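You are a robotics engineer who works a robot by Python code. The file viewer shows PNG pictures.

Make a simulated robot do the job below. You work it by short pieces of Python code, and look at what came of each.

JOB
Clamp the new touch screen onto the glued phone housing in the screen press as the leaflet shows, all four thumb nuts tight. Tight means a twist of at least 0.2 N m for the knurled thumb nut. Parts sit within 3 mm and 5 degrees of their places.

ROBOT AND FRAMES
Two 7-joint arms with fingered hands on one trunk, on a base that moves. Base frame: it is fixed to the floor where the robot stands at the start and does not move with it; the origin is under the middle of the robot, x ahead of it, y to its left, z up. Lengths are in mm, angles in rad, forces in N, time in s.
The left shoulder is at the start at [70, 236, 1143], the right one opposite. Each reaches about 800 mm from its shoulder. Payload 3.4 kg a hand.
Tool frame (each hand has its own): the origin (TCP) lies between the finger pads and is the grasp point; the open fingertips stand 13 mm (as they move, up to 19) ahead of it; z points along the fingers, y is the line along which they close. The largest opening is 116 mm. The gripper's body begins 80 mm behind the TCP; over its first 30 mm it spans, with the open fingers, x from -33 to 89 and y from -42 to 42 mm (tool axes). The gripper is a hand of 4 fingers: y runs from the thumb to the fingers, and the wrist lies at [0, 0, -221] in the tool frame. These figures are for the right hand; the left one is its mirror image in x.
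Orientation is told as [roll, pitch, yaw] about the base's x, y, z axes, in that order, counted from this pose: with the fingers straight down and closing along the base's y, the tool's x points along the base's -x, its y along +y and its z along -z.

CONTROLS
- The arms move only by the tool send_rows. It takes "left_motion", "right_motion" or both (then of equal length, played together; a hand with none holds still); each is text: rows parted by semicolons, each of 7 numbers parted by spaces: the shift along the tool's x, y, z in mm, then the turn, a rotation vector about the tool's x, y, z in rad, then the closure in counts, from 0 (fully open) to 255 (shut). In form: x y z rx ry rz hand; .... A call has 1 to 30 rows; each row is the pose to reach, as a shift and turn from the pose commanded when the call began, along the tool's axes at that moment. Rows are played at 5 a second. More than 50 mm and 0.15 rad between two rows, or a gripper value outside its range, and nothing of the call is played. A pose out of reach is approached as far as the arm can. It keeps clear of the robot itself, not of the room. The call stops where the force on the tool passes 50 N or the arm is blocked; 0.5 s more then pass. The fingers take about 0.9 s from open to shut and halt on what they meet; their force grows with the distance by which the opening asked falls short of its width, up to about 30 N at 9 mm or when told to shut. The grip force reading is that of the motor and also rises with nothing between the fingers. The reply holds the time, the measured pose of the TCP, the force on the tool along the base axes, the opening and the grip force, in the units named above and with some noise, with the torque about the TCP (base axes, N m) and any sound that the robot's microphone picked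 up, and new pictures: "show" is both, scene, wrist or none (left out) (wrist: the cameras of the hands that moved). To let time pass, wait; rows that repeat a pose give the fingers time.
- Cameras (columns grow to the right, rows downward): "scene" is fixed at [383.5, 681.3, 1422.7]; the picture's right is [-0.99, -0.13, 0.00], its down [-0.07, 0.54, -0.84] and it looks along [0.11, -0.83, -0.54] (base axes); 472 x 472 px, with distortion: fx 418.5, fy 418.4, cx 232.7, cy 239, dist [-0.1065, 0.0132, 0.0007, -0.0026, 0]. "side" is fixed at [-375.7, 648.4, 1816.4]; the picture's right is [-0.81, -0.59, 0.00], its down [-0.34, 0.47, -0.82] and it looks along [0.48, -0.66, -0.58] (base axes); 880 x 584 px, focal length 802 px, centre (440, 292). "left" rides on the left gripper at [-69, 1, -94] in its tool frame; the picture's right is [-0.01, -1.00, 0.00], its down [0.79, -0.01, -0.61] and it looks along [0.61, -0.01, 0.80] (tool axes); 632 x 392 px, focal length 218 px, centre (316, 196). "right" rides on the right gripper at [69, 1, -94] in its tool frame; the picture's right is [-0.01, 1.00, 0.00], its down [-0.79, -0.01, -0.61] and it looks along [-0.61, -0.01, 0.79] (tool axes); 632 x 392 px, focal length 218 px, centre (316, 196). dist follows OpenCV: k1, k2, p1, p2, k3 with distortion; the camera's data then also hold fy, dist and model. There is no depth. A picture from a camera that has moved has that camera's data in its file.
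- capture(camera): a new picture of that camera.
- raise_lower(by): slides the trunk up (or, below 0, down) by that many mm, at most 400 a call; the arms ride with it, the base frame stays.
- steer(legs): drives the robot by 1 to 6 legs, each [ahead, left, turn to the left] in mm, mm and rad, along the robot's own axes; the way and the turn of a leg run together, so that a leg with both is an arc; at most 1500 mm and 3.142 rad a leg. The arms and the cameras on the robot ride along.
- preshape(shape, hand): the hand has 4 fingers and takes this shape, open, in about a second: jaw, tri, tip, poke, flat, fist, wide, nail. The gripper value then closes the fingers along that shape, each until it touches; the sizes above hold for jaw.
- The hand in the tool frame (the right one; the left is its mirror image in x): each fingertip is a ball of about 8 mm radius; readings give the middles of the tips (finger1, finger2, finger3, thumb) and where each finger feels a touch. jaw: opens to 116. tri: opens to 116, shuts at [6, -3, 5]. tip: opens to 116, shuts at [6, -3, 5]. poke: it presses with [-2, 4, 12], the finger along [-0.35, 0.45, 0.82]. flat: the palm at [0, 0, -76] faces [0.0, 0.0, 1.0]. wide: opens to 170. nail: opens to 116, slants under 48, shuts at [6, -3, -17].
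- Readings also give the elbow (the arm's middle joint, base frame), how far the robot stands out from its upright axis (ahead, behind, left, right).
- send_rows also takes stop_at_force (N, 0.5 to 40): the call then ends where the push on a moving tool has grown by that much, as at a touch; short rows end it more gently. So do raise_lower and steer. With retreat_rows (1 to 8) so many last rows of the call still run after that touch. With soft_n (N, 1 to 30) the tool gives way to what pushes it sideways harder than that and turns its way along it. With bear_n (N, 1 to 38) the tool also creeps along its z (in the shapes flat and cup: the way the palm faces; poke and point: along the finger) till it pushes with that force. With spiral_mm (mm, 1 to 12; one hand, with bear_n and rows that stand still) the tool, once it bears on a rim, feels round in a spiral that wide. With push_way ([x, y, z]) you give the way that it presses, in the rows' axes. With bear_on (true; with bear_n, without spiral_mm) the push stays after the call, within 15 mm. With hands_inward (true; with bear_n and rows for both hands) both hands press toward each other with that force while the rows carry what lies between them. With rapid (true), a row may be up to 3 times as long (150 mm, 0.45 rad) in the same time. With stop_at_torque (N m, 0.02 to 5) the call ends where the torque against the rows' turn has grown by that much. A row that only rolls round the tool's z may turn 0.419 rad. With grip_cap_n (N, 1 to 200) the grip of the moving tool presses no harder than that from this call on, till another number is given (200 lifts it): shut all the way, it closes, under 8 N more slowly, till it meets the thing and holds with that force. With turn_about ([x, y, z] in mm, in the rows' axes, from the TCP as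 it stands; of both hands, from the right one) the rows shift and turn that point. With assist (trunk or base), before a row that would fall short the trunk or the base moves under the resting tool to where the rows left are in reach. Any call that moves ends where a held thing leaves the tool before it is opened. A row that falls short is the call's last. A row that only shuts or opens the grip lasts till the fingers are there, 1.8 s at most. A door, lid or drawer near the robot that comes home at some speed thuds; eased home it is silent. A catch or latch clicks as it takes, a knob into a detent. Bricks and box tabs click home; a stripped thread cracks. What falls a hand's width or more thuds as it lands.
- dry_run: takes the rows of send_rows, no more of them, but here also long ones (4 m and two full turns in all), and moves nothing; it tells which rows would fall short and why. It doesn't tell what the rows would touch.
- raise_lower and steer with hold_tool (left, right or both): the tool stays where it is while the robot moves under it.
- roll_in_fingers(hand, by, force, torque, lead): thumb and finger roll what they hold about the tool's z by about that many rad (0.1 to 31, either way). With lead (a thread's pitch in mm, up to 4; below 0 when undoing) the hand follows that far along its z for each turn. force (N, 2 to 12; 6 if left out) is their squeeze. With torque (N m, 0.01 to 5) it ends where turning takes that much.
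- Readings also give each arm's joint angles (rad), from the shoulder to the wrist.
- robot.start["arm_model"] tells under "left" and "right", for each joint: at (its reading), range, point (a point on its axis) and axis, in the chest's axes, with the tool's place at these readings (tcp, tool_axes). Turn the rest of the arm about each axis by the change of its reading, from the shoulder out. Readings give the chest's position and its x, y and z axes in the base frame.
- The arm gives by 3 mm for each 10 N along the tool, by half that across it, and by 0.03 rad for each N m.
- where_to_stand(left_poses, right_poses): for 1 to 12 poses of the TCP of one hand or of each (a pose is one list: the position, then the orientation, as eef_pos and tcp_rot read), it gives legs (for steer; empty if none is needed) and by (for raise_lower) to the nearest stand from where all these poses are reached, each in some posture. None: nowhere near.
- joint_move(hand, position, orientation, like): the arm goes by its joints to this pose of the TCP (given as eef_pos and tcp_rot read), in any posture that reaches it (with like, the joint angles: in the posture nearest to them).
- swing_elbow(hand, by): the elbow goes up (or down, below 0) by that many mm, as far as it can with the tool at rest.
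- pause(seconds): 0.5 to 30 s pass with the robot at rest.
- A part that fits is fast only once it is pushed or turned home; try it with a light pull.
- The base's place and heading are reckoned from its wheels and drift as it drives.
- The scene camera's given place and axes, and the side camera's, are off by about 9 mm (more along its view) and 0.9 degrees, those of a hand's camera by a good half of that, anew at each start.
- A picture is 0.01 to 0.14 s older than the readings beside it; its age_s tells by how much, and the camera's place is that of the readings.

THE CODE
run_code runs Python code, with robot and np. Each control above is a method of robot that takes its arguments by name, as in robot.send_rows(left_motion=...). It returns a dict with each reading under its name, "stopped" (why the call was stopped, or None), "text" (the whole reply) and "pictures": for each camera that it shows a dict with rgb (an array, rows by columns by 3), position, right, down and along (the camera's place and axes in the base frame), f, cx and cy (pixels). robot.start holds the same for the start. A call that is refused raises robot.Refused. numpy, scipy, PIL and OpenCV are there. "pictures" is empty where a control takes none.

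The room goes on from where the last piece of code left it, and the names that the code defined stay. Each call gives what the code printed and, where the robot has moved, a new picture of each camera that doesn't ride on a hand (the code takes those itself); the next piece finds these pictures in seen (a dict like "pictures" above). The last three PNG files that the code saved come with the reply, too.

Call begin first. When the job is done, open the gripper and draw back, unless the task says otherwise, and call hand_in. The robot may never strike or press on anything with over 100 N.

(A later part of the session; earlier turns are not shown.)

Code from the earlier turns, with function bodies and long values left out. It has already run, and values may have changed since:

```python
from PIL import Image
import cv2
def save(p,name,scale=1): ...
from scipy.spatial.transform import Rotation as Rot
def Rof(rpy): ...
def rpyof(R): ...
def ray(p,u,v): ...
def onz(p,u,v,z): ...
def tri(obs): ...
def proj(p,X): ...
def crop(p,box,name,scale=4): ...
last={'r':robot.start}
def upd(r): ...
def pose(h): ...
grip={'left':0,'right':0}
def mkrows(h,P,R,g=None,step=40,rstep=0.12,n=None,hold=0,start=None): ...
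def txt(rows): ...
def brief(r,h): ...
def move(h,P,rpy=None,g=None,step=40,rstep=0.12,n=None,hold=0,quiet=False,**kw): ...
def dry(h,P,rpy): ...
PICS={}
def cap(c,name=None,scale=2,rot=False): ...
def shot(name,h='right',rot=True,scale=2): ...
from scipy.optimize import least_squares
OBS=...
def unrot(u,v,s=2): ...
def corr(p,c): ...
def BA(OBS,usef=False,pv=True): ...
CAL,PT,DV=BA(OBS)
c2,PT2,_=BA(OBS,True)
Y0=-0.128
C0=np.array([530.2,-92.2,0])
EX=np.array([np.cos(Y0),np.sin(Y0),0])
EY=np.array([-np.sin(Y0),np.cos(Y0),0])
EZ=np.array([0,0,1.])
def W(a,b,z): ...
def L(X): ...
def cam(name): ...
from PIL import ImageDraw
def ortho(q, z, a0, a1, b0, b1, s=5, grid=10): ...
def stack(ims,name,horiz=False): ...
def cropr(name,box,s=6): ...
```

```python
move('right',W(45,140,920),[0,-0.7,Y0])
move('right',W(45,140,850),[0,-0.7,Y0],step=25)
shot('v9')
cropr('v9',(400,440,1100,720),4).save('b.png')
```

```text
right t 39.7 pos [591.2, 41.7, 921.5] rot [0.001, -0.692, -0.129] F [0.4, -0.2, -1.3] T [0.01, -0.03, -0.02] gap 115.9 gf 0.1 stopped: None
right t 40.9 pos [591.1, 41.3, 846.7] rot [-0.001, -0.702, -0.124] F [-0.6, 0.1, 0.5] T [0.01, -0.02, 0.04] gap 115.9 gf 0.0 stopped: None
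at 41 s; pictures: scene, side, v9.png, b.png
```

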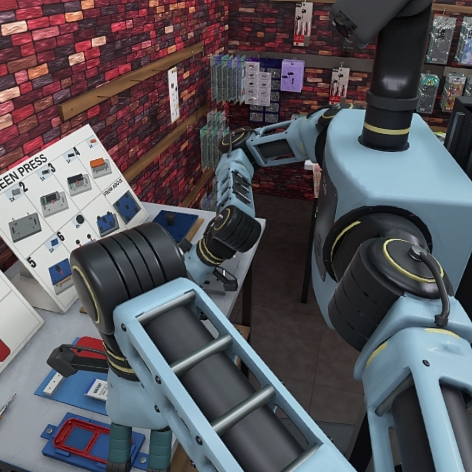

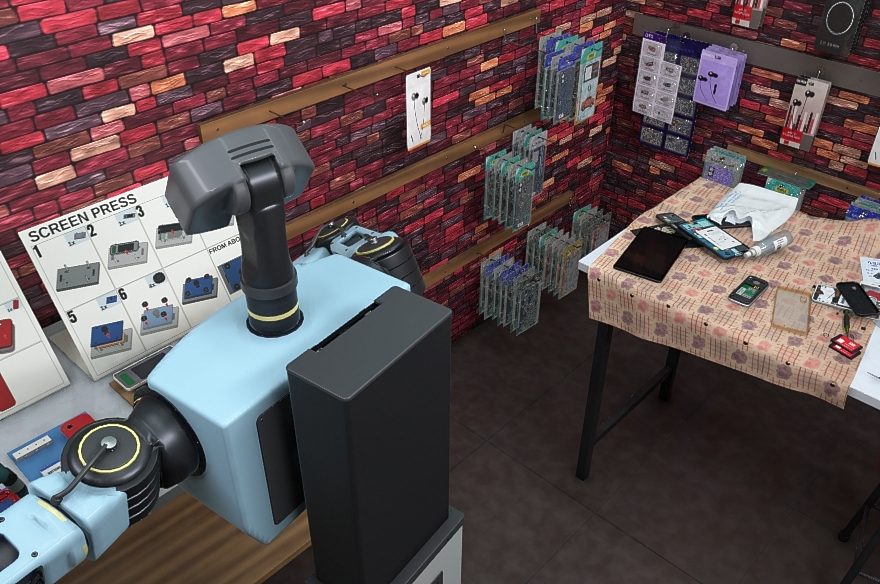

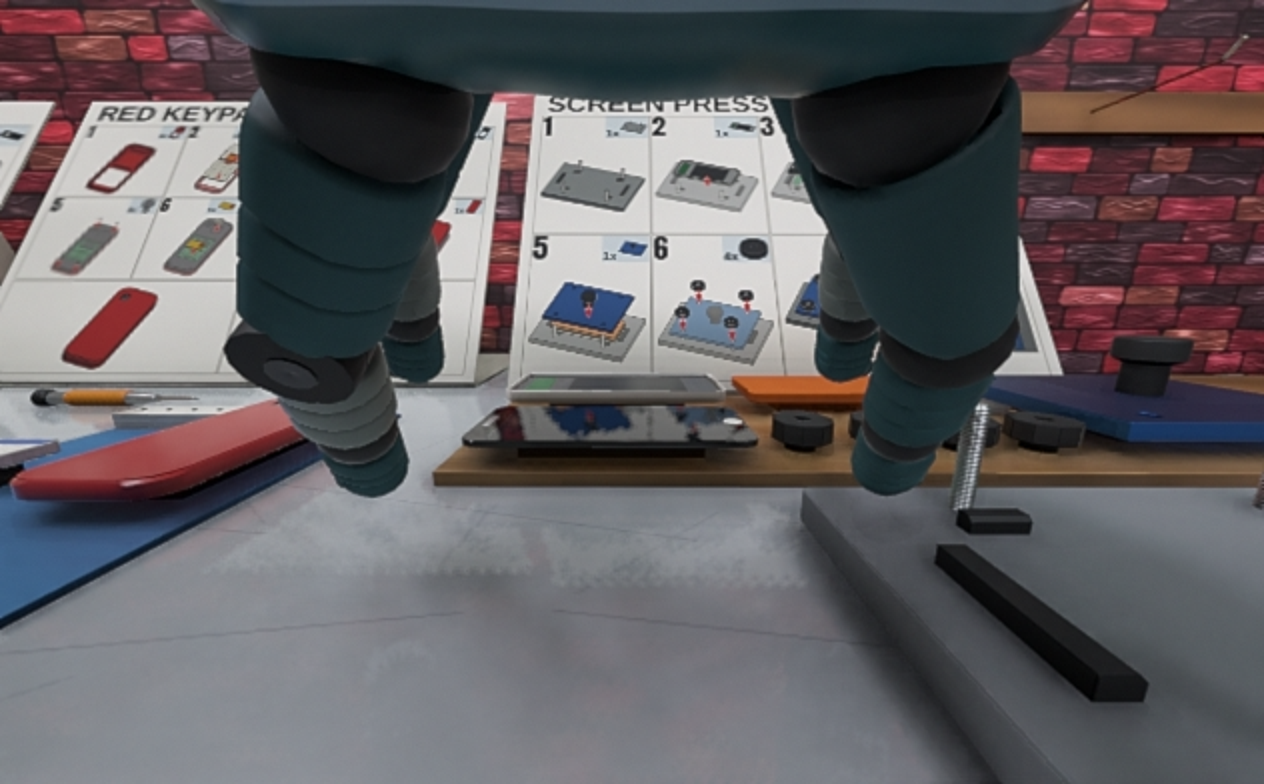

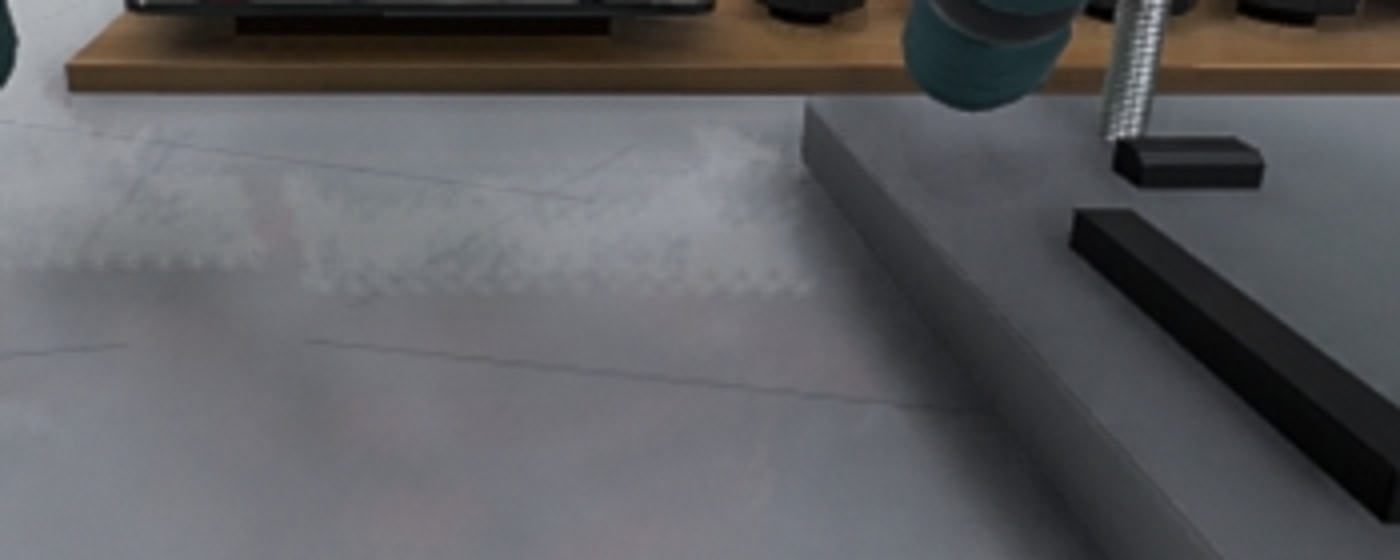

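```python
def vortho(q,a,b0,b1,z0,z1,s=8,grid=5,axis='a'):
    zz_=z1-(np.arange(int((z1-z0)*s))+.5)/s; bb=b1-(np.arange(int((b1-b0)*s))+.5)/s
    Z,B=np.meshgrid(zz_,bb,indexing='ij')
    e1,e2=(EX,EY) if axis=='a' else (EY,EX)
    X=C0+a*e1+B[...,None]*e2+Z[...,None]*EZ-q['position']
    zz=X@q['along']; u=q['cx']+q['f']*(X@q['right'])/zz-.5; v=q['cy']+q['f']*(X@q['down'])/zz-.5
    arr=cv2.remap(q['rgb'].astype(np.uint8),u.astype(np.float32),v.astype(np.float32),cv2.INTER_CUBIC)
    arr=(255*(arr/255.)**0.7).astype(np.uint8)
    im=Image.fromarray(arr); d=ImageDraw.Draw(im)
    for z in np.arange(np.ceil(z0/grid)*grid,z1,grid):
        d.text((0,(z1-z)*s-5),str(int(z)),fill=(255,255,0))
        for b in np.arange(np.ceil(b0/10)*10,b1,10):
            x,y=(b1-b)*s,(z1-z)*s; d.line([x-2,y,x+2,y],fill=(255,0,255)); d.line([x,y-2,x,y+2],fill=(255,0,255))
    for b in np.arange(np.ceil(b0/10)*10,b1,10): d.text(((b1-b)*s-8,0),str(int(b)),fill=(255,255,0))
    return im
q=cam('v9')
stack([vortho(q,91,50,225,795,830),vortho(q,162,50,225,800,830),vortho(q,115,-90,85,800,830),vortho(q,155,-160,15,815,860)],'a.png')
stack([ortho(cam(v),814.5,-65,65,-90,90,4) for v in ('v2','v3')],'b.png',True)
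stack([ortho(cam(v),818,90,230,-70,90,4) for v in ('v1','v5')],'c.png',True)
```

```text
at 41 s; pictures: a.png, b.png, c.png
```

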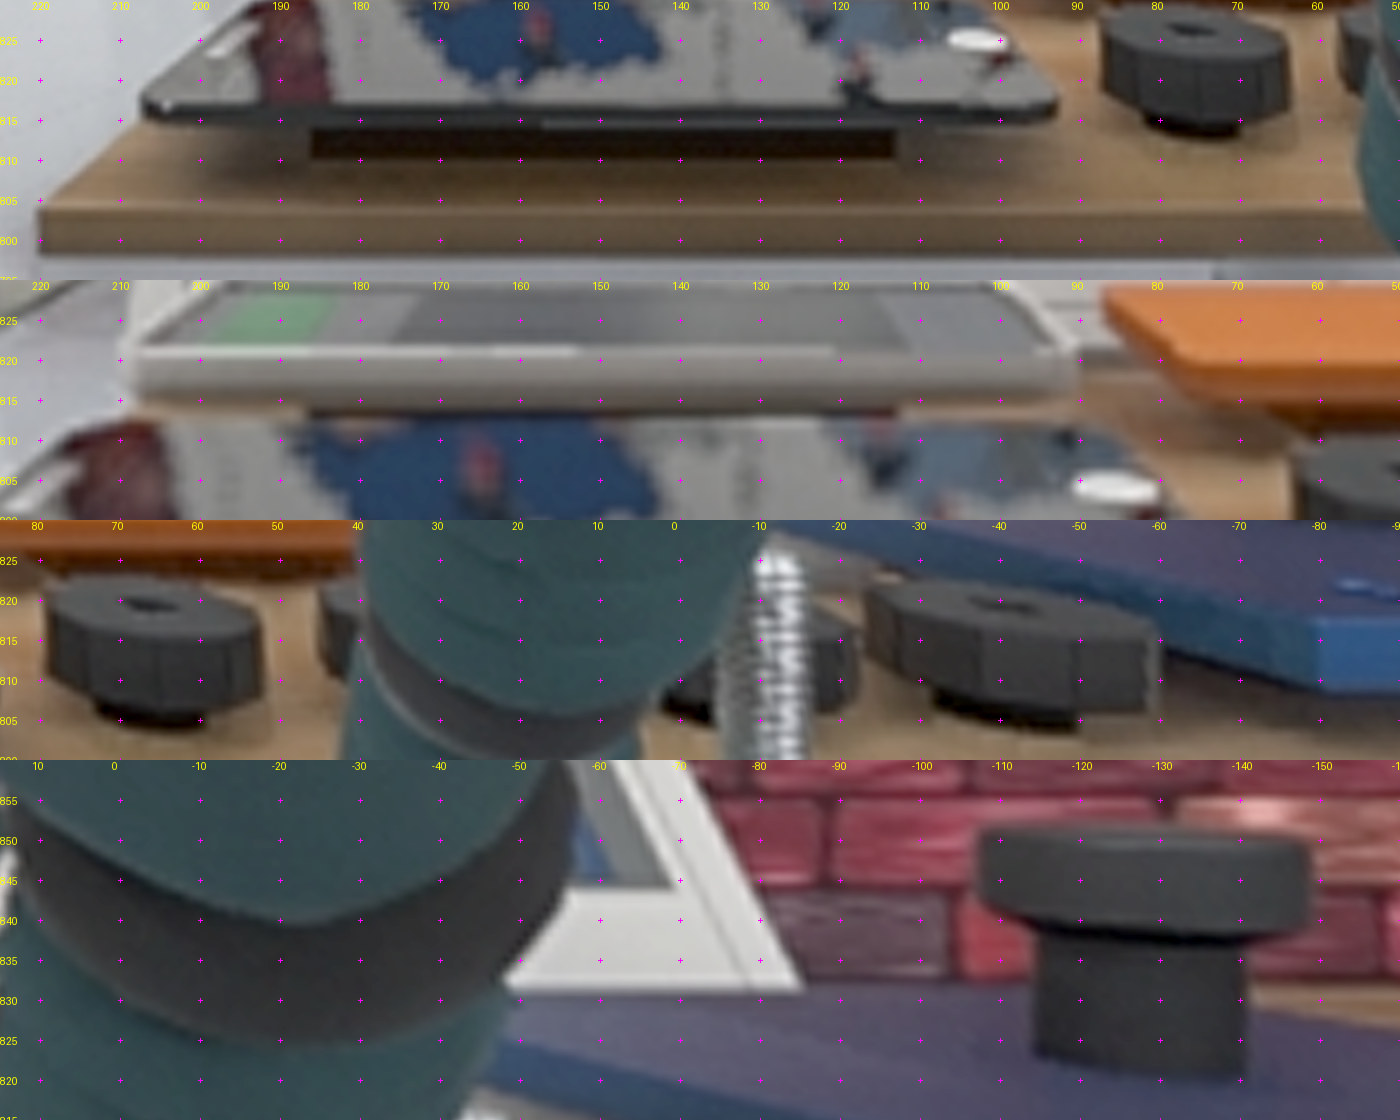

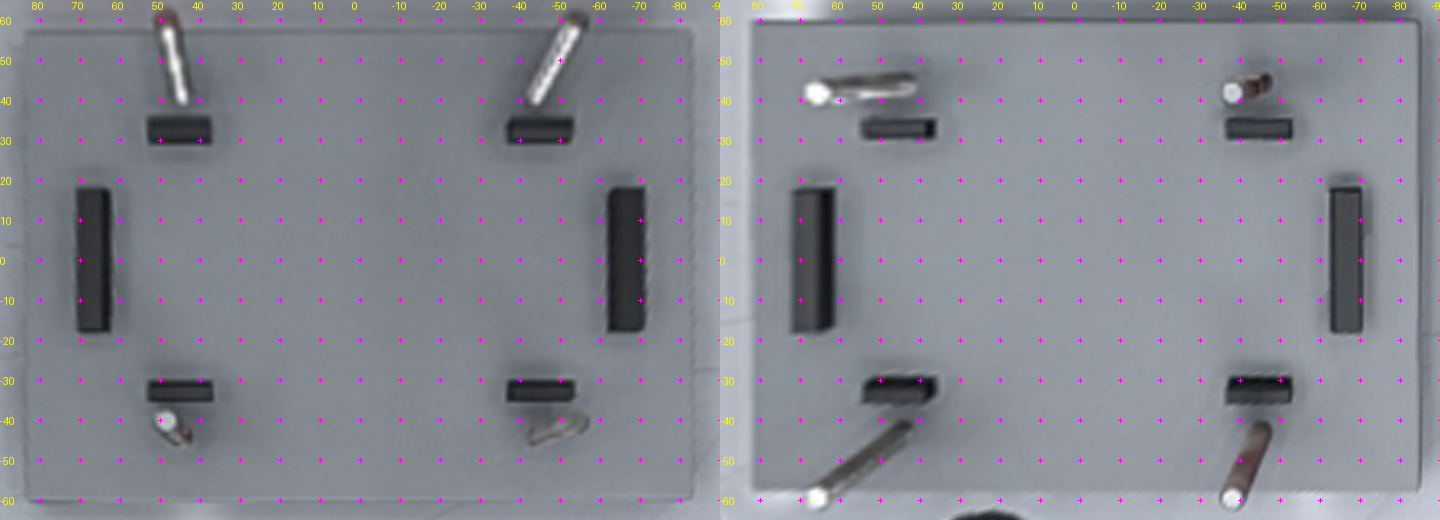

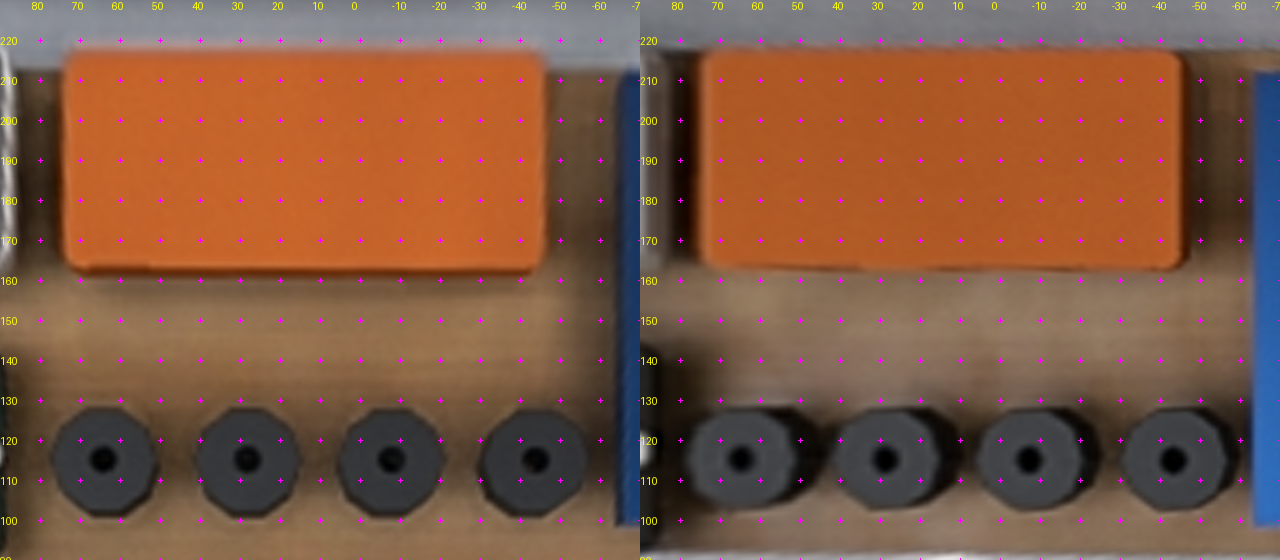

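```python
print('leaf foot',L(onz(cam('v7'),*unrot(343,760),800)),L(onz(cam('v8'),*unrot(470,360),800)))
print('leaf pt',L(tri([(cam('leaf2'),*unrot(611,456)),(cam('v1'),*unrot(631,202))])[0]))
move('right',W(45,140,930),[0,-0.7,Y0])
move('right',W(110,140,930),[0,0,Y0])
YR=Y0-np.pi/2
r=move('right',W(170,149,900),[0,0,YR],g=110,rstep=0.14,hold=2)
print(r['right_fingertips'])
shot('v10')
```

```text
leaf foot [247.73556312 234.00636658 800.        ] [ 247.49493647 -186.43452901  800.        ]
leaf pt [322.54809903  23.03955749 918.13460636]
right t 42.6 pos [593.0, 41.1, 929.8] rot [0.001, -0.699, -0.129] F [0.2, 0.0, -0.3] T [-0.02, -0.01, -0.01] gap 115.9 gf 0.0 stopped: None
right t 44.3 pos [656.7, 31.8, 931.1] rot [0.004, -0.001, -0.13] F [-0.9, 0.3, 0.4] T [-0.01, -0.01, 0.01] gap 115.9 gf 0.1 stopped: None
right t 47.3 pos [720.9, 35.2, 902.0] rot [0.004, -0.002, -1.697] F [0.5, 0.1, 0.0] T [-0.02, -0.01, -0.01] gap 64.7 gf 0.0 stopped: None
[[18.1, 41.5, 5.1], [-19.4, 41.3, 4.7], [-18.8, -40.8, 5.0], [18.8, -41.0, 3.9]]
at 48 s; pictures: scene, side, v10.png
```

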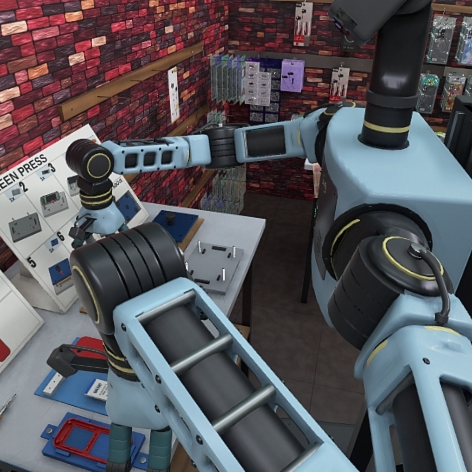

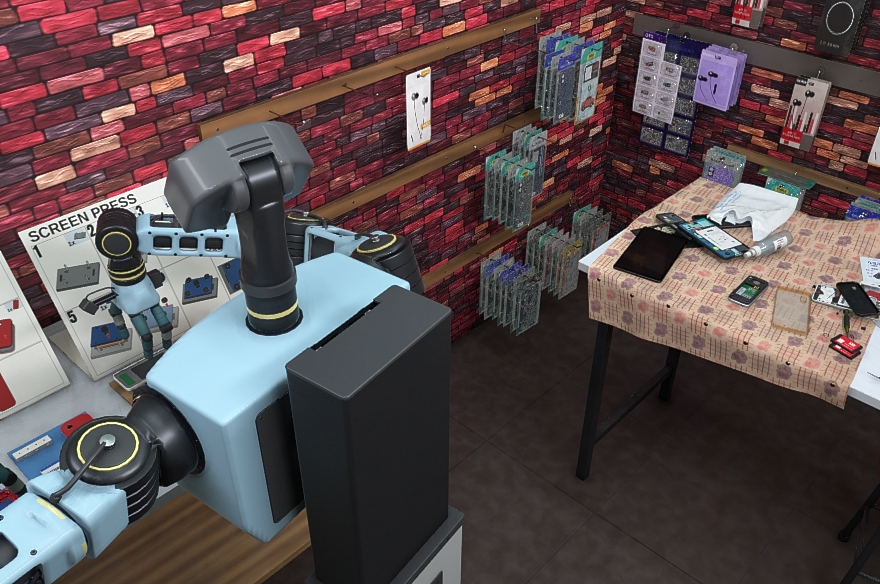

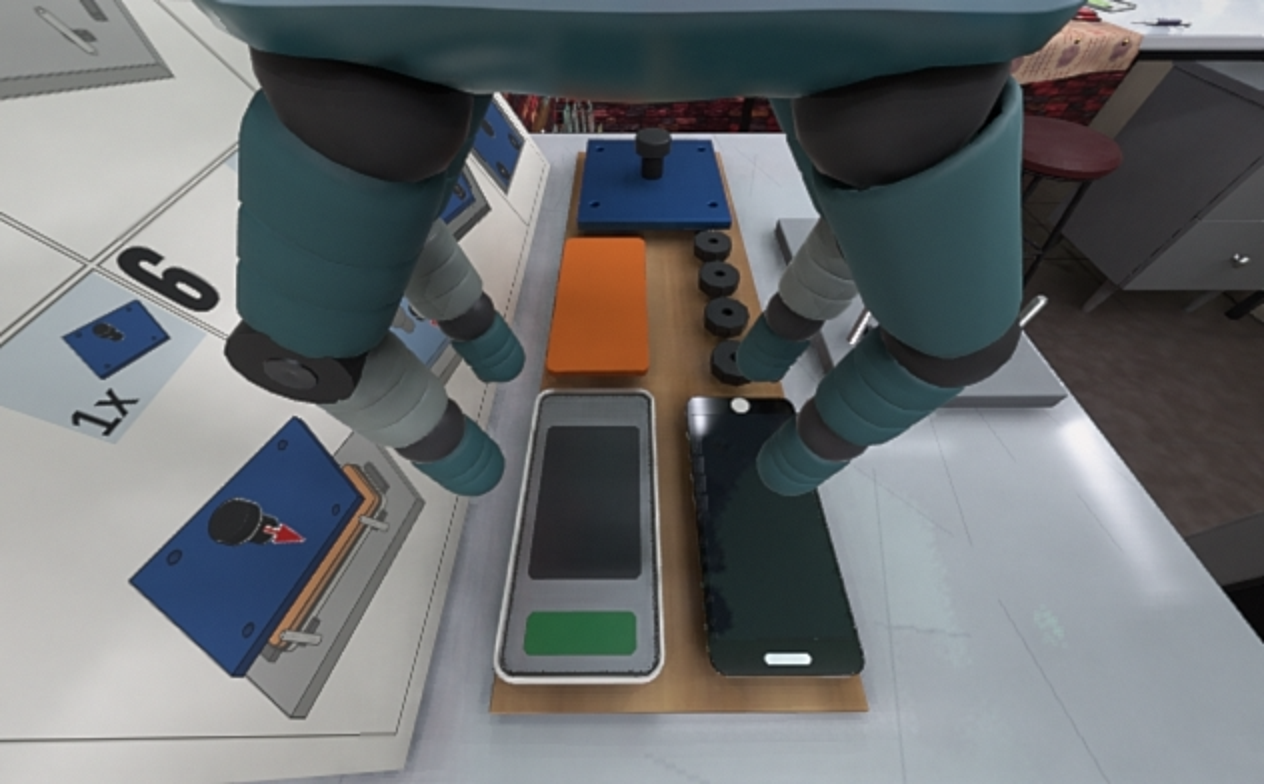

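```python
def rrect(ca,cb,z,w,l,r=7,yaw=0,n=8):
    pts=[]
    for sx,sy,t0 in ((1,1,0),(-1,1,90),(-1,-1,180),(1,-1,270)):
        for t in np.radians(np.linspace(t0,t0+90,n)):
            pts.append((sx*(w/2-r)+r*np.cos(t),sy*(l/2-r)+r*np.sin(t)))
    pts.append(pts[0]); c,s=np.cos(yaw),np.sin(yaw)
    return [W(ca+c*x-s*y,cb+s*x+c*y,z) for x,y in pts]
def circ(X,r,n=30): return [np.array(X)+r*np.array([np.cos(t),np.sin(t),0]) for t in np.linspace(0,2*np.pi,n)]
def ball(q,X,r):
    d=X-q['position'];d/=np.linalg.norm(d);u=np.cross(d,[0,0,1.]);u/=np.linalg.norm(u);v=np.cross(d,u)
    return [X+r*(np.cos(t)*u+np.sin(t)*v) for t in np.linspace(0,2*np.pi,30)]
def overlay(name,curves,box=(300,250,960,784),s=4,out='a.png',q=None,gamma=0.8):
    q=cam(name) if q is None else q
    arr=(255*(q['rgb']/255.)**gamma).astype(np.uint8)
    im=Image.fromarray(arr).rotate(180).crop([int(x/2) for x in box]); im=im.resize((im.width*s,im.height*s),Image.BICUBIC)
    d=ImageDraw.Draw(im); cols=[(255,0,255),(0,255,255),(255,255,0),(0,255,0),(255,80,0)]
    for i,c in enumerate(curves):
        uv=[proj(q,X) for X in c]; uv=[((632-u-int(box[0]/2))*s,(392-v-int(box[1]/2))*s) for u,v in uv]
        d.line(uv,fill=cols[i%5])
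    if out: im.save(out)
    return im
def lp(h='right'):
    r=last['r']; return L(r[h+'_eef_pos']).round(1),(np.array(r[h+'_tcp_rot'])-[0,0,Y0]).round(3)
def goto(P,rpy,tol=0.4,rtol=0.004,it=4,h='right',verbose=True,**kw):
    for i in range(it):
        move(h,P,rpy,quiet=True,**kw)
        r=upd(robot.pause(seconds=0.5))
        p,R=pose(h); e=p-P; er=Rot.from_matrix(R@Rof(rpy).T).as_rotvec()
        if verbose: print(' ',i,'err',np.array([e@EX,e@EY,e[2]]).round(2),er.round(4),'F',r[h+'_force'])
        if np.abs(e).max()<tol and np.abs(er).max()<rtol: break
    return r
goto(W(191,149,865),[0,0,YR])
p=shot('v11')
tips=[p['tcp']+p['R']@np.array(t) for t in last['r']['right_fingertips']]
q=cam('v11')
overlay('v11',[rrect(191,148.8,822,58.6,123.8,8),rrect(117.7,148.8,817.3,54,119.5,6)]+[ball(q,t,8) for t in tips],box=(380,280,1000,784))
```

```text
0 err [-1.58 -0.71 -3.  ] [-0.002   0.0003  0.0018] F [-0.2, 0.5, -0.4]
  1 err [ 0.64 -0.72  0.5 ] [-0.002   0.0003  0.0008] F [-0.2, 0.6, -0.6]
  2 err [ 0.52 -0.54  0.4 ] [-0.002   0.0003  0.0008] F [0.4, -0.3, -0.2]
  3 err [-0.64 -0.99  0.4 ] [ 0.003  -0.0004 -0.0052] F [0.5, -0.3, -0.3]
at 53 s; pictures: scene, side, v11.png, a.png
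```

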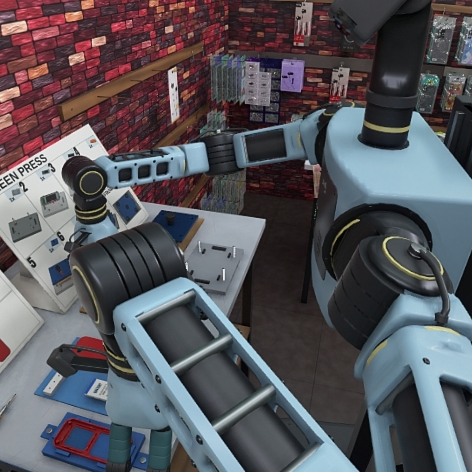

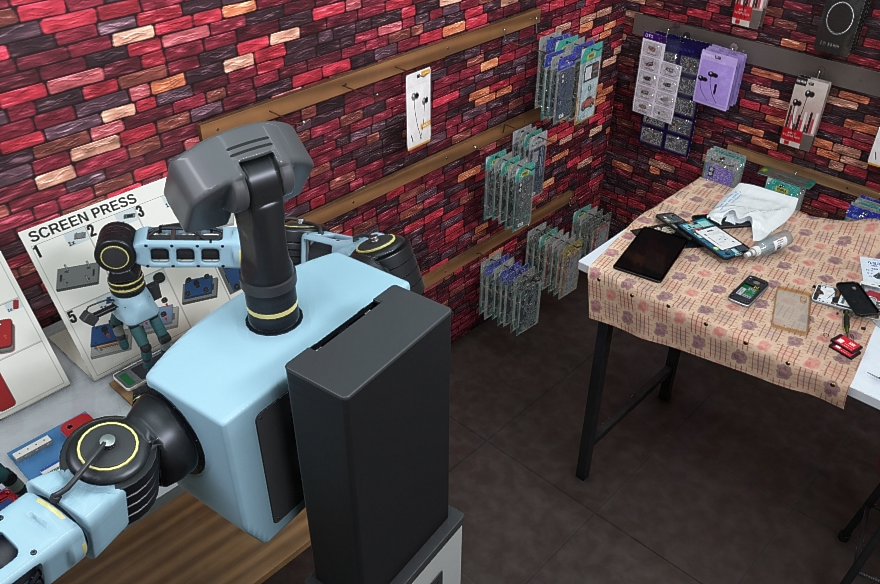

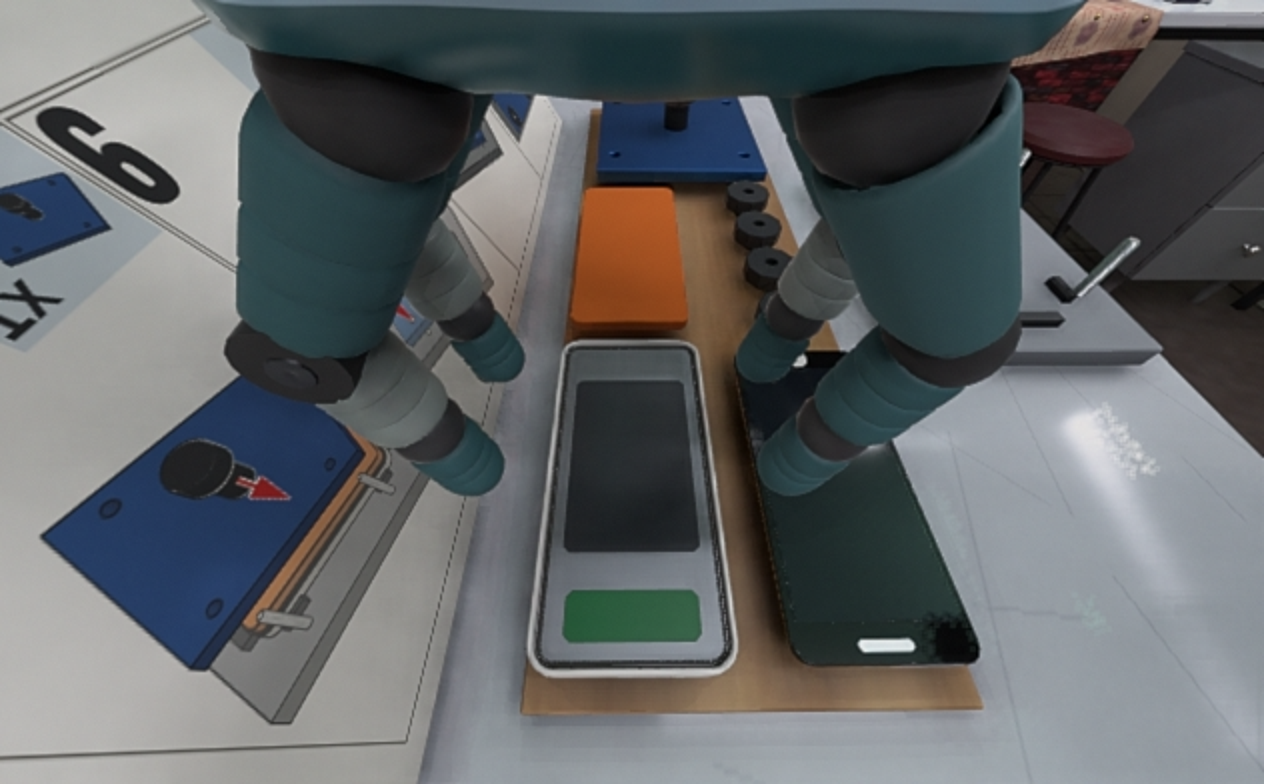

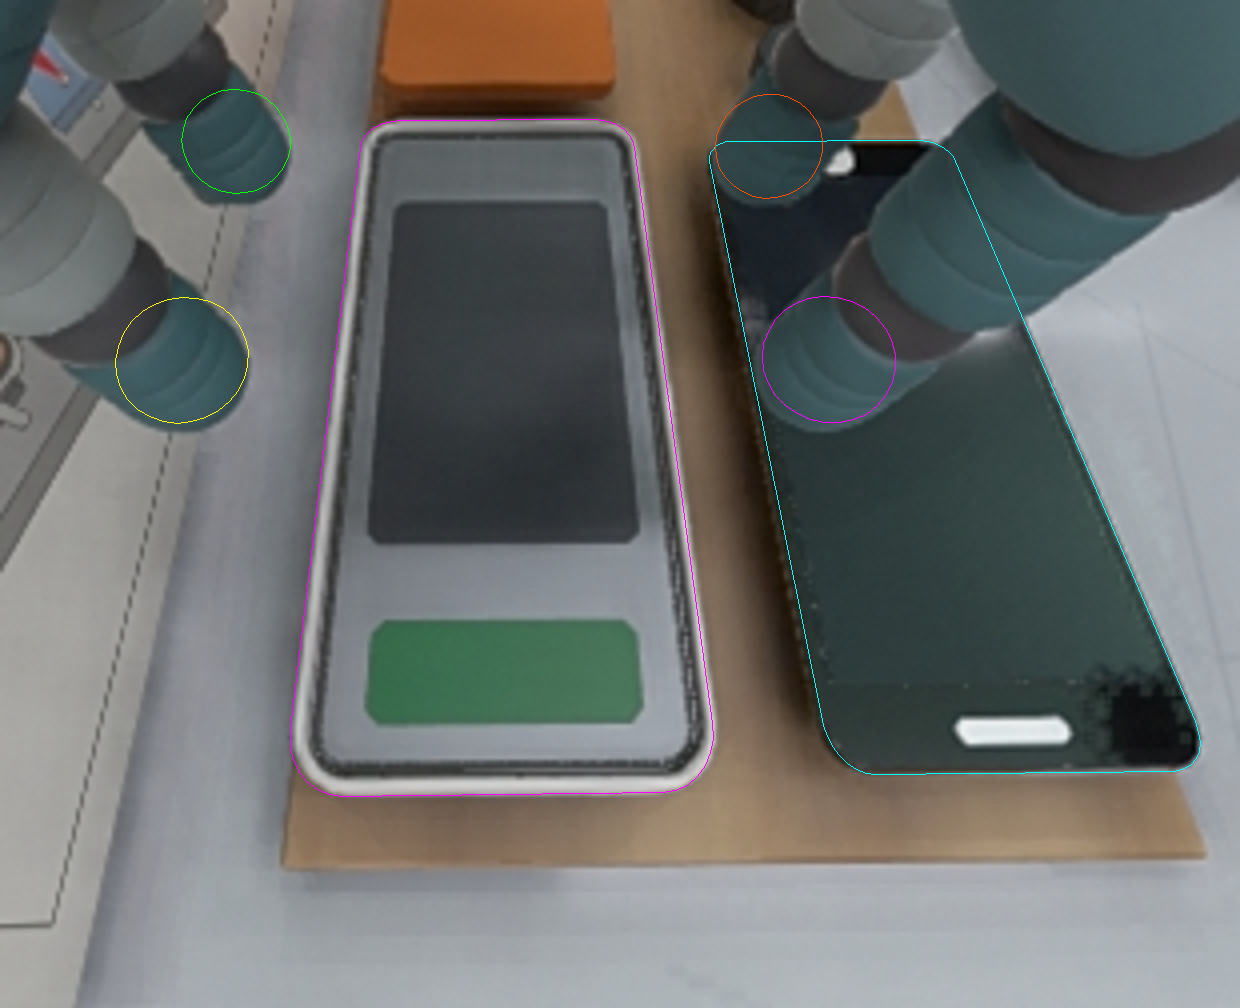

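```python
r=move('right',W(191.5,149,842),[0,0,YR],g=116,step=12,hold=2)
print(lp(),r['right_fingertips'])
goto(W(191.5,149,838),[0,0,YR],it=2)
p=shot('v12')
tips=[p['tcp']+p['R']@np.array(t) for t in last['r']['right_fingertips']]
print([L(t).round(1) for t in tips])
q=cam('v12')
overlay('v12',[rrect(191,148.8,822,58.6,123.8,8),rrect(117.7,148.8,817.3,54,119.5,6)]+[ball(q,t,8) for t in tips],box=(380,240,1000,784))
```

```text
right t 53.7 pos [740.1, 32.8, 841.9] rot [-0.007, 0.002, -1.695] F [0.4, -0.6, 0.2] T [0.04, 0.02, -0.03] gap 63.7 gf 0.1 stopped: None
(array([192.2, 150.8, 841.9]), array([-0.007,  0.002, -1.567])) [[18.5, 39.9, 4.4], [-18.6, 39.8, 4.3], [-19.2, -40.2, 5.4], [18.5, -39.9, 3.5]]
  0 err [-1.94 -0.99 -0.4 ] [-0.0005 -0.004  -0.0042] F [-0.8, -0.1, -0.1]
  1 err [ 1.39  0.55 -1.1 ] [ 0.0019 -0.0012  0.0048] F [-0.3, -0.1, -0.6]
[array([232.8, 168.2, 832.6]), array([232.9, 131.1, 832.6]), array([152.9, 130.1, 831.4]), array([153. , 167.8, 833.4])]
at 56 s; pictures: scene, side, v12.png, a.png
```

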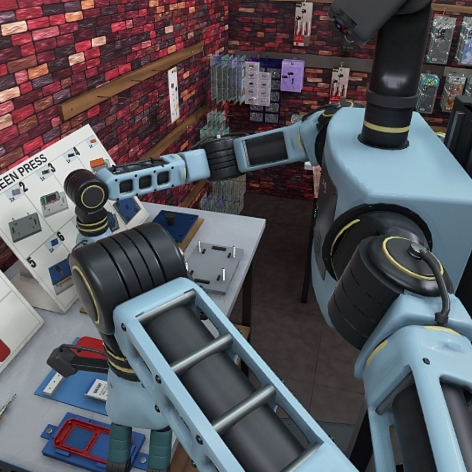

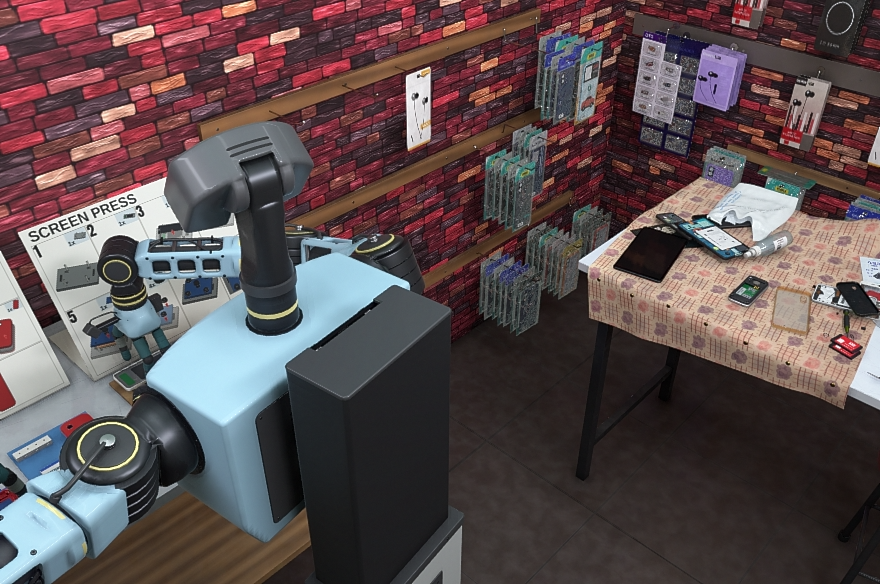

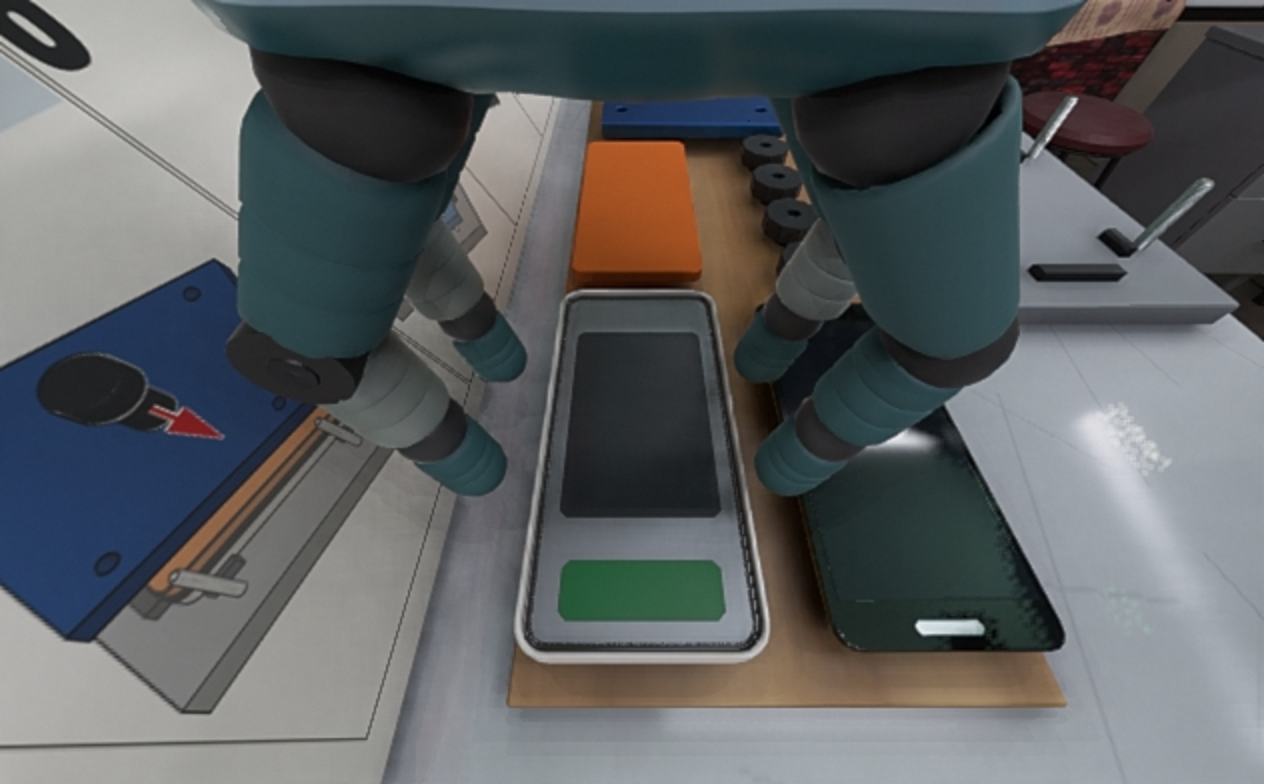

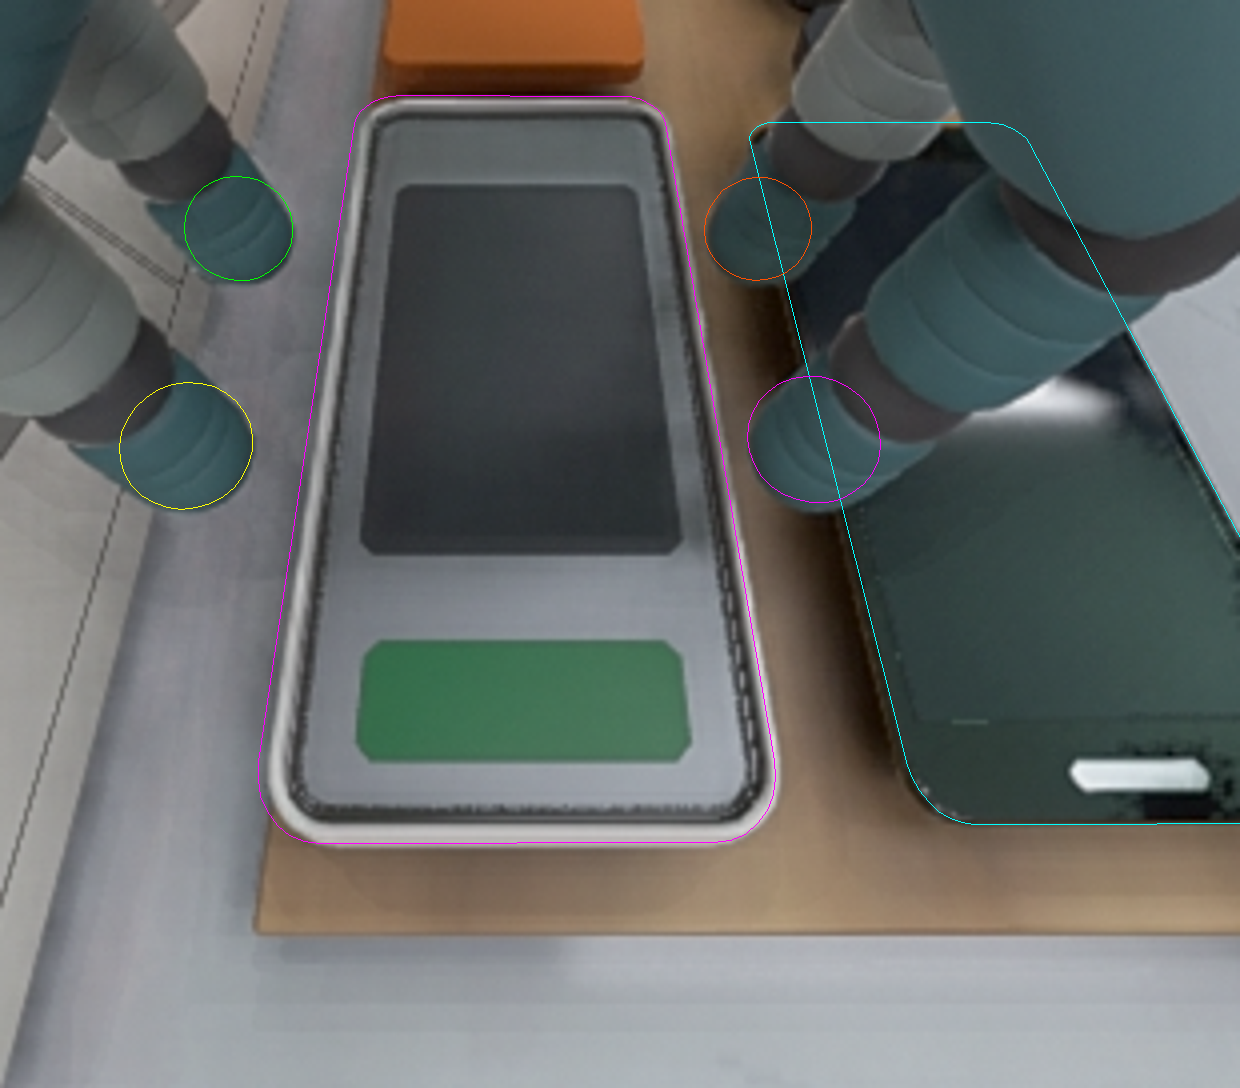

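```python
def rel(da=0,db=0,dz=0,rv=(0,0,0),g=None,n=1,hold=0,h='right',**kw):
    # shift in local (a,b,z), turn as rotation vector in local axes
    p0,Ra=pose(h); d=Ra.T@(da*EX+db*EY+dz*EZ); w=Ra.T@(rv[0]*EX+rv[1]*EY+rv[2]*EZ)
    if g is not None: grip[h]=g
    rows=[list(d*k/n)+list(w*k/n)+[grip[h]] for k in range(1,n+1)]; rows+=[rows[-1]]*hold
    return upd(robot.send_rows(**{h+'_motion':txt(rows)},**kw))
rel(dz=15,n=2); print(lp())
for d in [(0,0,0)]*2+[(0.5,0,0)]*4+[(-0.5,0,0)]*6+[(0,0.5,0)]*4+[(0,-0.5,0)]*6+[(0,0,-1)]*4:
    r=rel(*d,hold=1); print(d,lp(),r['right_joint angles'],r['chest position'][2])
```

```text
(array([192.4, 150.3, 852.5]), array([ 0.003,  0.   , -1.566]))
(0, 0, 0) (array([192.4, 150.4, 852.6]), array([ 0.001,  0.002, -1.566])) [1.173, 0.335, -1.18, 1.244, 1.131, -1.67, 0.935] 1150.5
(0, 0, 0) (array([192.4, 150.4, 852.6]), array([ 0.001,  0.002, -1.566])) [1.173, 0.335, -1.18, 1.244, 1.131, -1.67, 0.935] 1150.5
(0.5, 0, 0) (array([193. , 149.2, 853.1]), array([ 0.001,  0.002, -1.566])) [1.173, 0.337, -1.18, 1.246, 1.131, -1.67, 0.934] 1150.5
(0.5, 0, 0) (array([193.1, 149.2, 853.2]), array([ 0.001,  0.002, -1.566])) [1.173, 0.337, -1.18, 1.246, 1.131, -1.67, 0.934] 1150.5
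(0.5, 0, 0) (array([196. , 150.2, 853. ]), array([ 0.001,  0.   , -1.566])) [1.175, 0.335, -1.18, 1.237, 1.133, -1.67, 0.93] 1150.5
(0.5, 0, 0) (array([196.1, 150.2, 853.2]), array([ 0.001,  0.002, -1.566])) [1.176, 0.335, -1.18, 1.237, 1.131, -1.67, 0.93] 1150.5
(-0.5, 0, 0) (array([196. , 150.2, 853.1]), array([ 0.001,  0.   , -1.566])) [1.175, 0.335, -1.18, 1.239, 1.131, -1.67, 0.93] 1150.5
(-0.5, 0, 0) (array([193.5, 150.5, 854. ]), array([ 0.001,  0.002, -1.566])) [1.185, 0.34, -1.203, 1.243, 1.15, -1.658, 0.939] 1151.1
(-0.5, 0, 0) (array([193.6, 150.3, 853.5]), array([ 0.001,  0.002, -1.566])) [1.185, 0.34, -1.203, 1.241, 1.148, -1.656, 0.937] 1151.1
(-0.5, 0, 0) (array([192. , 149.5, 854.6]), array([ 0.003,  0.002, -1.566])) [1.185, 0.34, -1.203, 1.246, 1.148, -1.658, 0.942] 1151.1
(-0.5, 0, 0) (array([192.4, 149.4, 853.1]), array([ 0.001,  0.002, -1.566])) [1.182, 0.344, -1.203, 1.251, 1.148, -1.658, 0.944] 1151.1
(-0.5, 0, 0) (array([192.4, 149.4, 853. ]), array([ 0.001,  0.002, -1.566])) [1.182, 0.344, -1.203, 1.251, 1.148, -1.658, 0.944] 1151.1
(0, 0.5, 0) (array([191.8, 149.4, 854.1]), array([ 0.001,  0.002, -1.566])) [1.182, 0.342, -1.203, 1.253, 1.148, -1.658, 0.948] 1151.1
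(0, 0.5, 0) (array([191.8, 149.6, 854. ]), array([ 0.001,  0.002, -1.566])) [1.182, 0.342, -1.203, 1.253, 1.148, -1.658, 0.948] 1151.1
(0, 0.5, 0) (array([190.5, 152.1, 853.4]), array([ 0.001,  0.002, -1.566])) [1.182, 0.34, -1.203, 1.253, 1.148, -1.66, 0.948] 1151.1
(0, 0.5, 0) (array([189.8, 154.4, 853.2]), array([ 0.001,  0.002, -1.566])) [1.182, 0.337, -1.203, 1.25, 1.147, -1.658, 0.948] 1151.1
(0, -0.5, 0) (array([190.5, 150.6, 852.9]), array([ 0.003,  0.002, -1.566])) [1.18, 0.342, -1.203, 1.257, 1.147, -1.66, 0.949] 1151.1
(0, -0.5, 0) (array([190.4, 150.6, 852.9]), array([ 0.001,  0.002, -1.566])) [1.18, 0.342, -1.203, 1.257, 1.147, -1.66, 0.949] 1151.1
(0, -0.5, 0) (array([190.9, 150.7, 852.4]), array([ 0.001,  0.002, -1.566])) [1.18, 0.346, -1.201, 1.257, 1.147, -1.658, 0.948] 1151.1
(0, -0.5, 0) (array([190.9, 150.5, 852.3]), array([ 0.001,  0.002, -1.566])) [1.18, 0.346, -1.201, 1.257, 1.147, -1.658, 0.948] 1151.1
(0, -0.5, 0) (array([190.9, 150.6, 852.3]), array([ 0.001,  0.002, -1.566])) [1.18, 0.346, -1.201, 1.257, 1.147, -1.658, 0.948] 1151.1
(0, -0.5, 0) (array([192.5, 149.3, 853.3]), array([ 0.001,  0.002, -1.566])) [1.18, 0.347, -1.201, 1.258, 1.148, -1.66, 0.944] 1151.1
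(0, 0, -1) (array([192.8, 149. , 852.9]), array([ 0.001,  0.002, -1.566])) [1.18, 0.347, -1.201, 1.257, 1.148, -1.658, 0.944] 1151.1
(0, 0, -1) (array([190.6, 150. , 851.5]), array([ 0.003,  0.   , -1.566])) [1.176, 0.347, -1.201, 1.26, 1.145, -1.656, 0.946] 1151.1
(0, 0, -1) (array([191.2, 148.6, 850.9]), array([ 0.001,  0.002, -1.566])) [1.176, 0.346, -1.203, 1.255, 1.145, -1.655, 0.944] 1151.1
(0, 0, -1) (array([191.8, 149.5, 850.6]), array([ 0.001,  0.002, -1.566])) [1.175, 0.346, -1.203, 1.253, 1.143, -1.655, 0.944] 1151.1
at 72 s; pictures: scene, side
```

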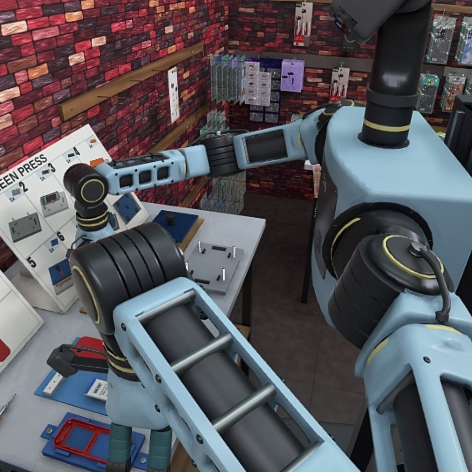

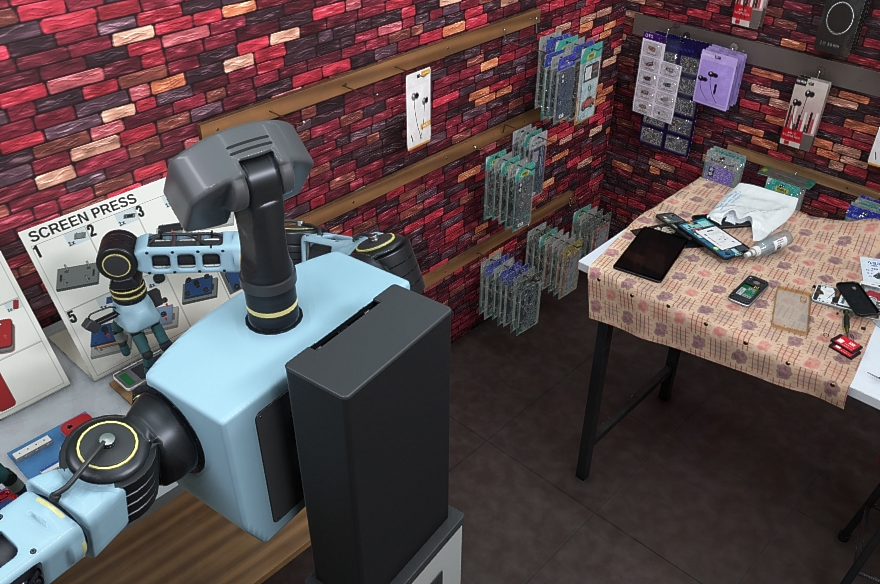

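```python
CMD={}
def resync(h='right'):
    CMD[h]=pose(h); CMD[h+'n']=1
def cmove(P,rpy=None,g=None,step=40,rstep=0.12,n=None,hold=1,h='right',learn=True,**kw):
    if h not in CMD: resync(h)
    R=CMD[h][1] if rpy is None else (Rof(rpy) if np.ndim(rpy)==1 else rpy)
    P=np.array(P,float)
    rows=mkrows(h,P,R,g,step,rstep,n,hold,start=CMD[h]); assert len(rows)<=30
    if g is not None: grip[h]=g
    moved=np.linalg.norm(P-CMD[h][0])
    r=upd(robot.send_rows(**{h+'_motion':txt(rows)},**kw))
    p,Rm=pose(h)
    if r['stopped'] or 'bear_n' in kw or 'soft_n' in kw: resync(h)
    else:
        k=0
        if learn and moved>0.9:
            CMD[h+'n']=min(CMD[h+'n']+1,6); k=1/CMD[h+'n']
        CMD[h]=(P+k*(p-P),Rot.from_rotvec(k*Rot.from_matrix(Rm@R.T).as_rotvec()).as_matrix()@R)
    return r
def err(P,rpy,h='right'):
    p,R=pose(h); e=p-P; er=Rot.from_matrix(R@(Rof(rpy) if np.ndim(rpy)==1 else rpy).T).as_rotvec()
    return np.array([e@EX,e@EY,e[2]]),np.array([er@EX,er@EY,er[2]])
def st(h='right'):
    r=last['r']; a,b=lp(h); print('t',r['time_s'],a,b,'F',r[h+'_force'],'T',r[h+'_torque'],'gap',r[h+'_finger_gap'],'gf',r[h+'_grasp_force'],'stop',r['stopped'])
def extra():
    import re
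    for l in last['r']['text'].split('\n'):
        if not re.match(r'(left_|time_s|right_(eef|tcp|force|torque|finger_gap|grasp|shape|joint|elbow)|trunk travel|robot x|stands out|chest )',l): print('   |',l)
resync()
for z in (848,845,842,839,836,834):
    cmove(W(192.6,148.8,z),[0,0,YR]); st()
for z in (831,828.5,826.8):
    cmove(W(192.6,148.8,z),[0,0,YR],stop_at_force=3); st()
extra()
p=shot('v13')
```

```text
t 72.3 [192.6 148.8 846.7] [ 0.001  0.    -1.575] F [0.3, -0.3, 0.5] T [-0.01, 0.02, 0.04] gap 63.7 gf 0.0 stop None
t 72.9 [192.4 148.  844.7] [ 0.001  0.    -1.575] F [0.6, 0.7, -0.7] T [0.0, 0.02, -0.03] gap 63.7 gf 0.0 stop None
t 73.6 [192.2 149.6 842.2] [ 0.001  0.    -1.575] F [0.4, 0.3, -0.4] T [0.0, 0.02, -0.04] gap 63.7 gf 0.1 stop None
t 74.3 [193.5 148.6 838.4] [ 0.    -0.002 -1.567] F [-0.6, 0.0, 0.6] T [0.01, 0.01, 0.01] gap 63.7 gf 0.1 stop None
t 74.8 [192.1 148.7 835.6] [-0.001 -0.004 -1.567] F [0.0, 1.1, 0.7] T [0.04, -0.01, -0.01] gap 63.7 gf 0.1 stop None
t 75.4 [192.5 148.3 834.8] [-0.001 -0.002 -1.567] F [-0.2, -0.2, 0.5] T [-0.02, -0.02, 0.0] gap 63.7 gf 0.1 stop None
t 76.1 [192.1 147.9 832. ] [-0.001 -0.002 -1.567] F [-0.6, 0.3, 0.0] T [0.01, -0.01, 0.0] gap 63.7 gf 0.1 stop None
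t 76.7 [192.5 147.9 828.2] [-0.001 -0.004 -1.567] F [0.9, 0.2, 0.4] T [-0.01, -0.01, 0.0] gap 63.7 gf 0.0 stop None
t 77.3 [191.2 148.4 826.7] [-0.001 -0.004 -1.567] F [-0.1, 0.1, 0.0] T [0.02, 0.03, 0.03] gap 63.7 gf 0.0 stop None
   | right_fingertips: [[18.5, 39.9, 4.4], [-18.6, 39.8, 4.3], [-19.2, -40.2, 5.4], [18.5, -39.9, 3.5]]
   | right joints allow a turn about the tool's z of: [2.618, -3.84]
at 78 s; pictures: scene, side, v13.png
```

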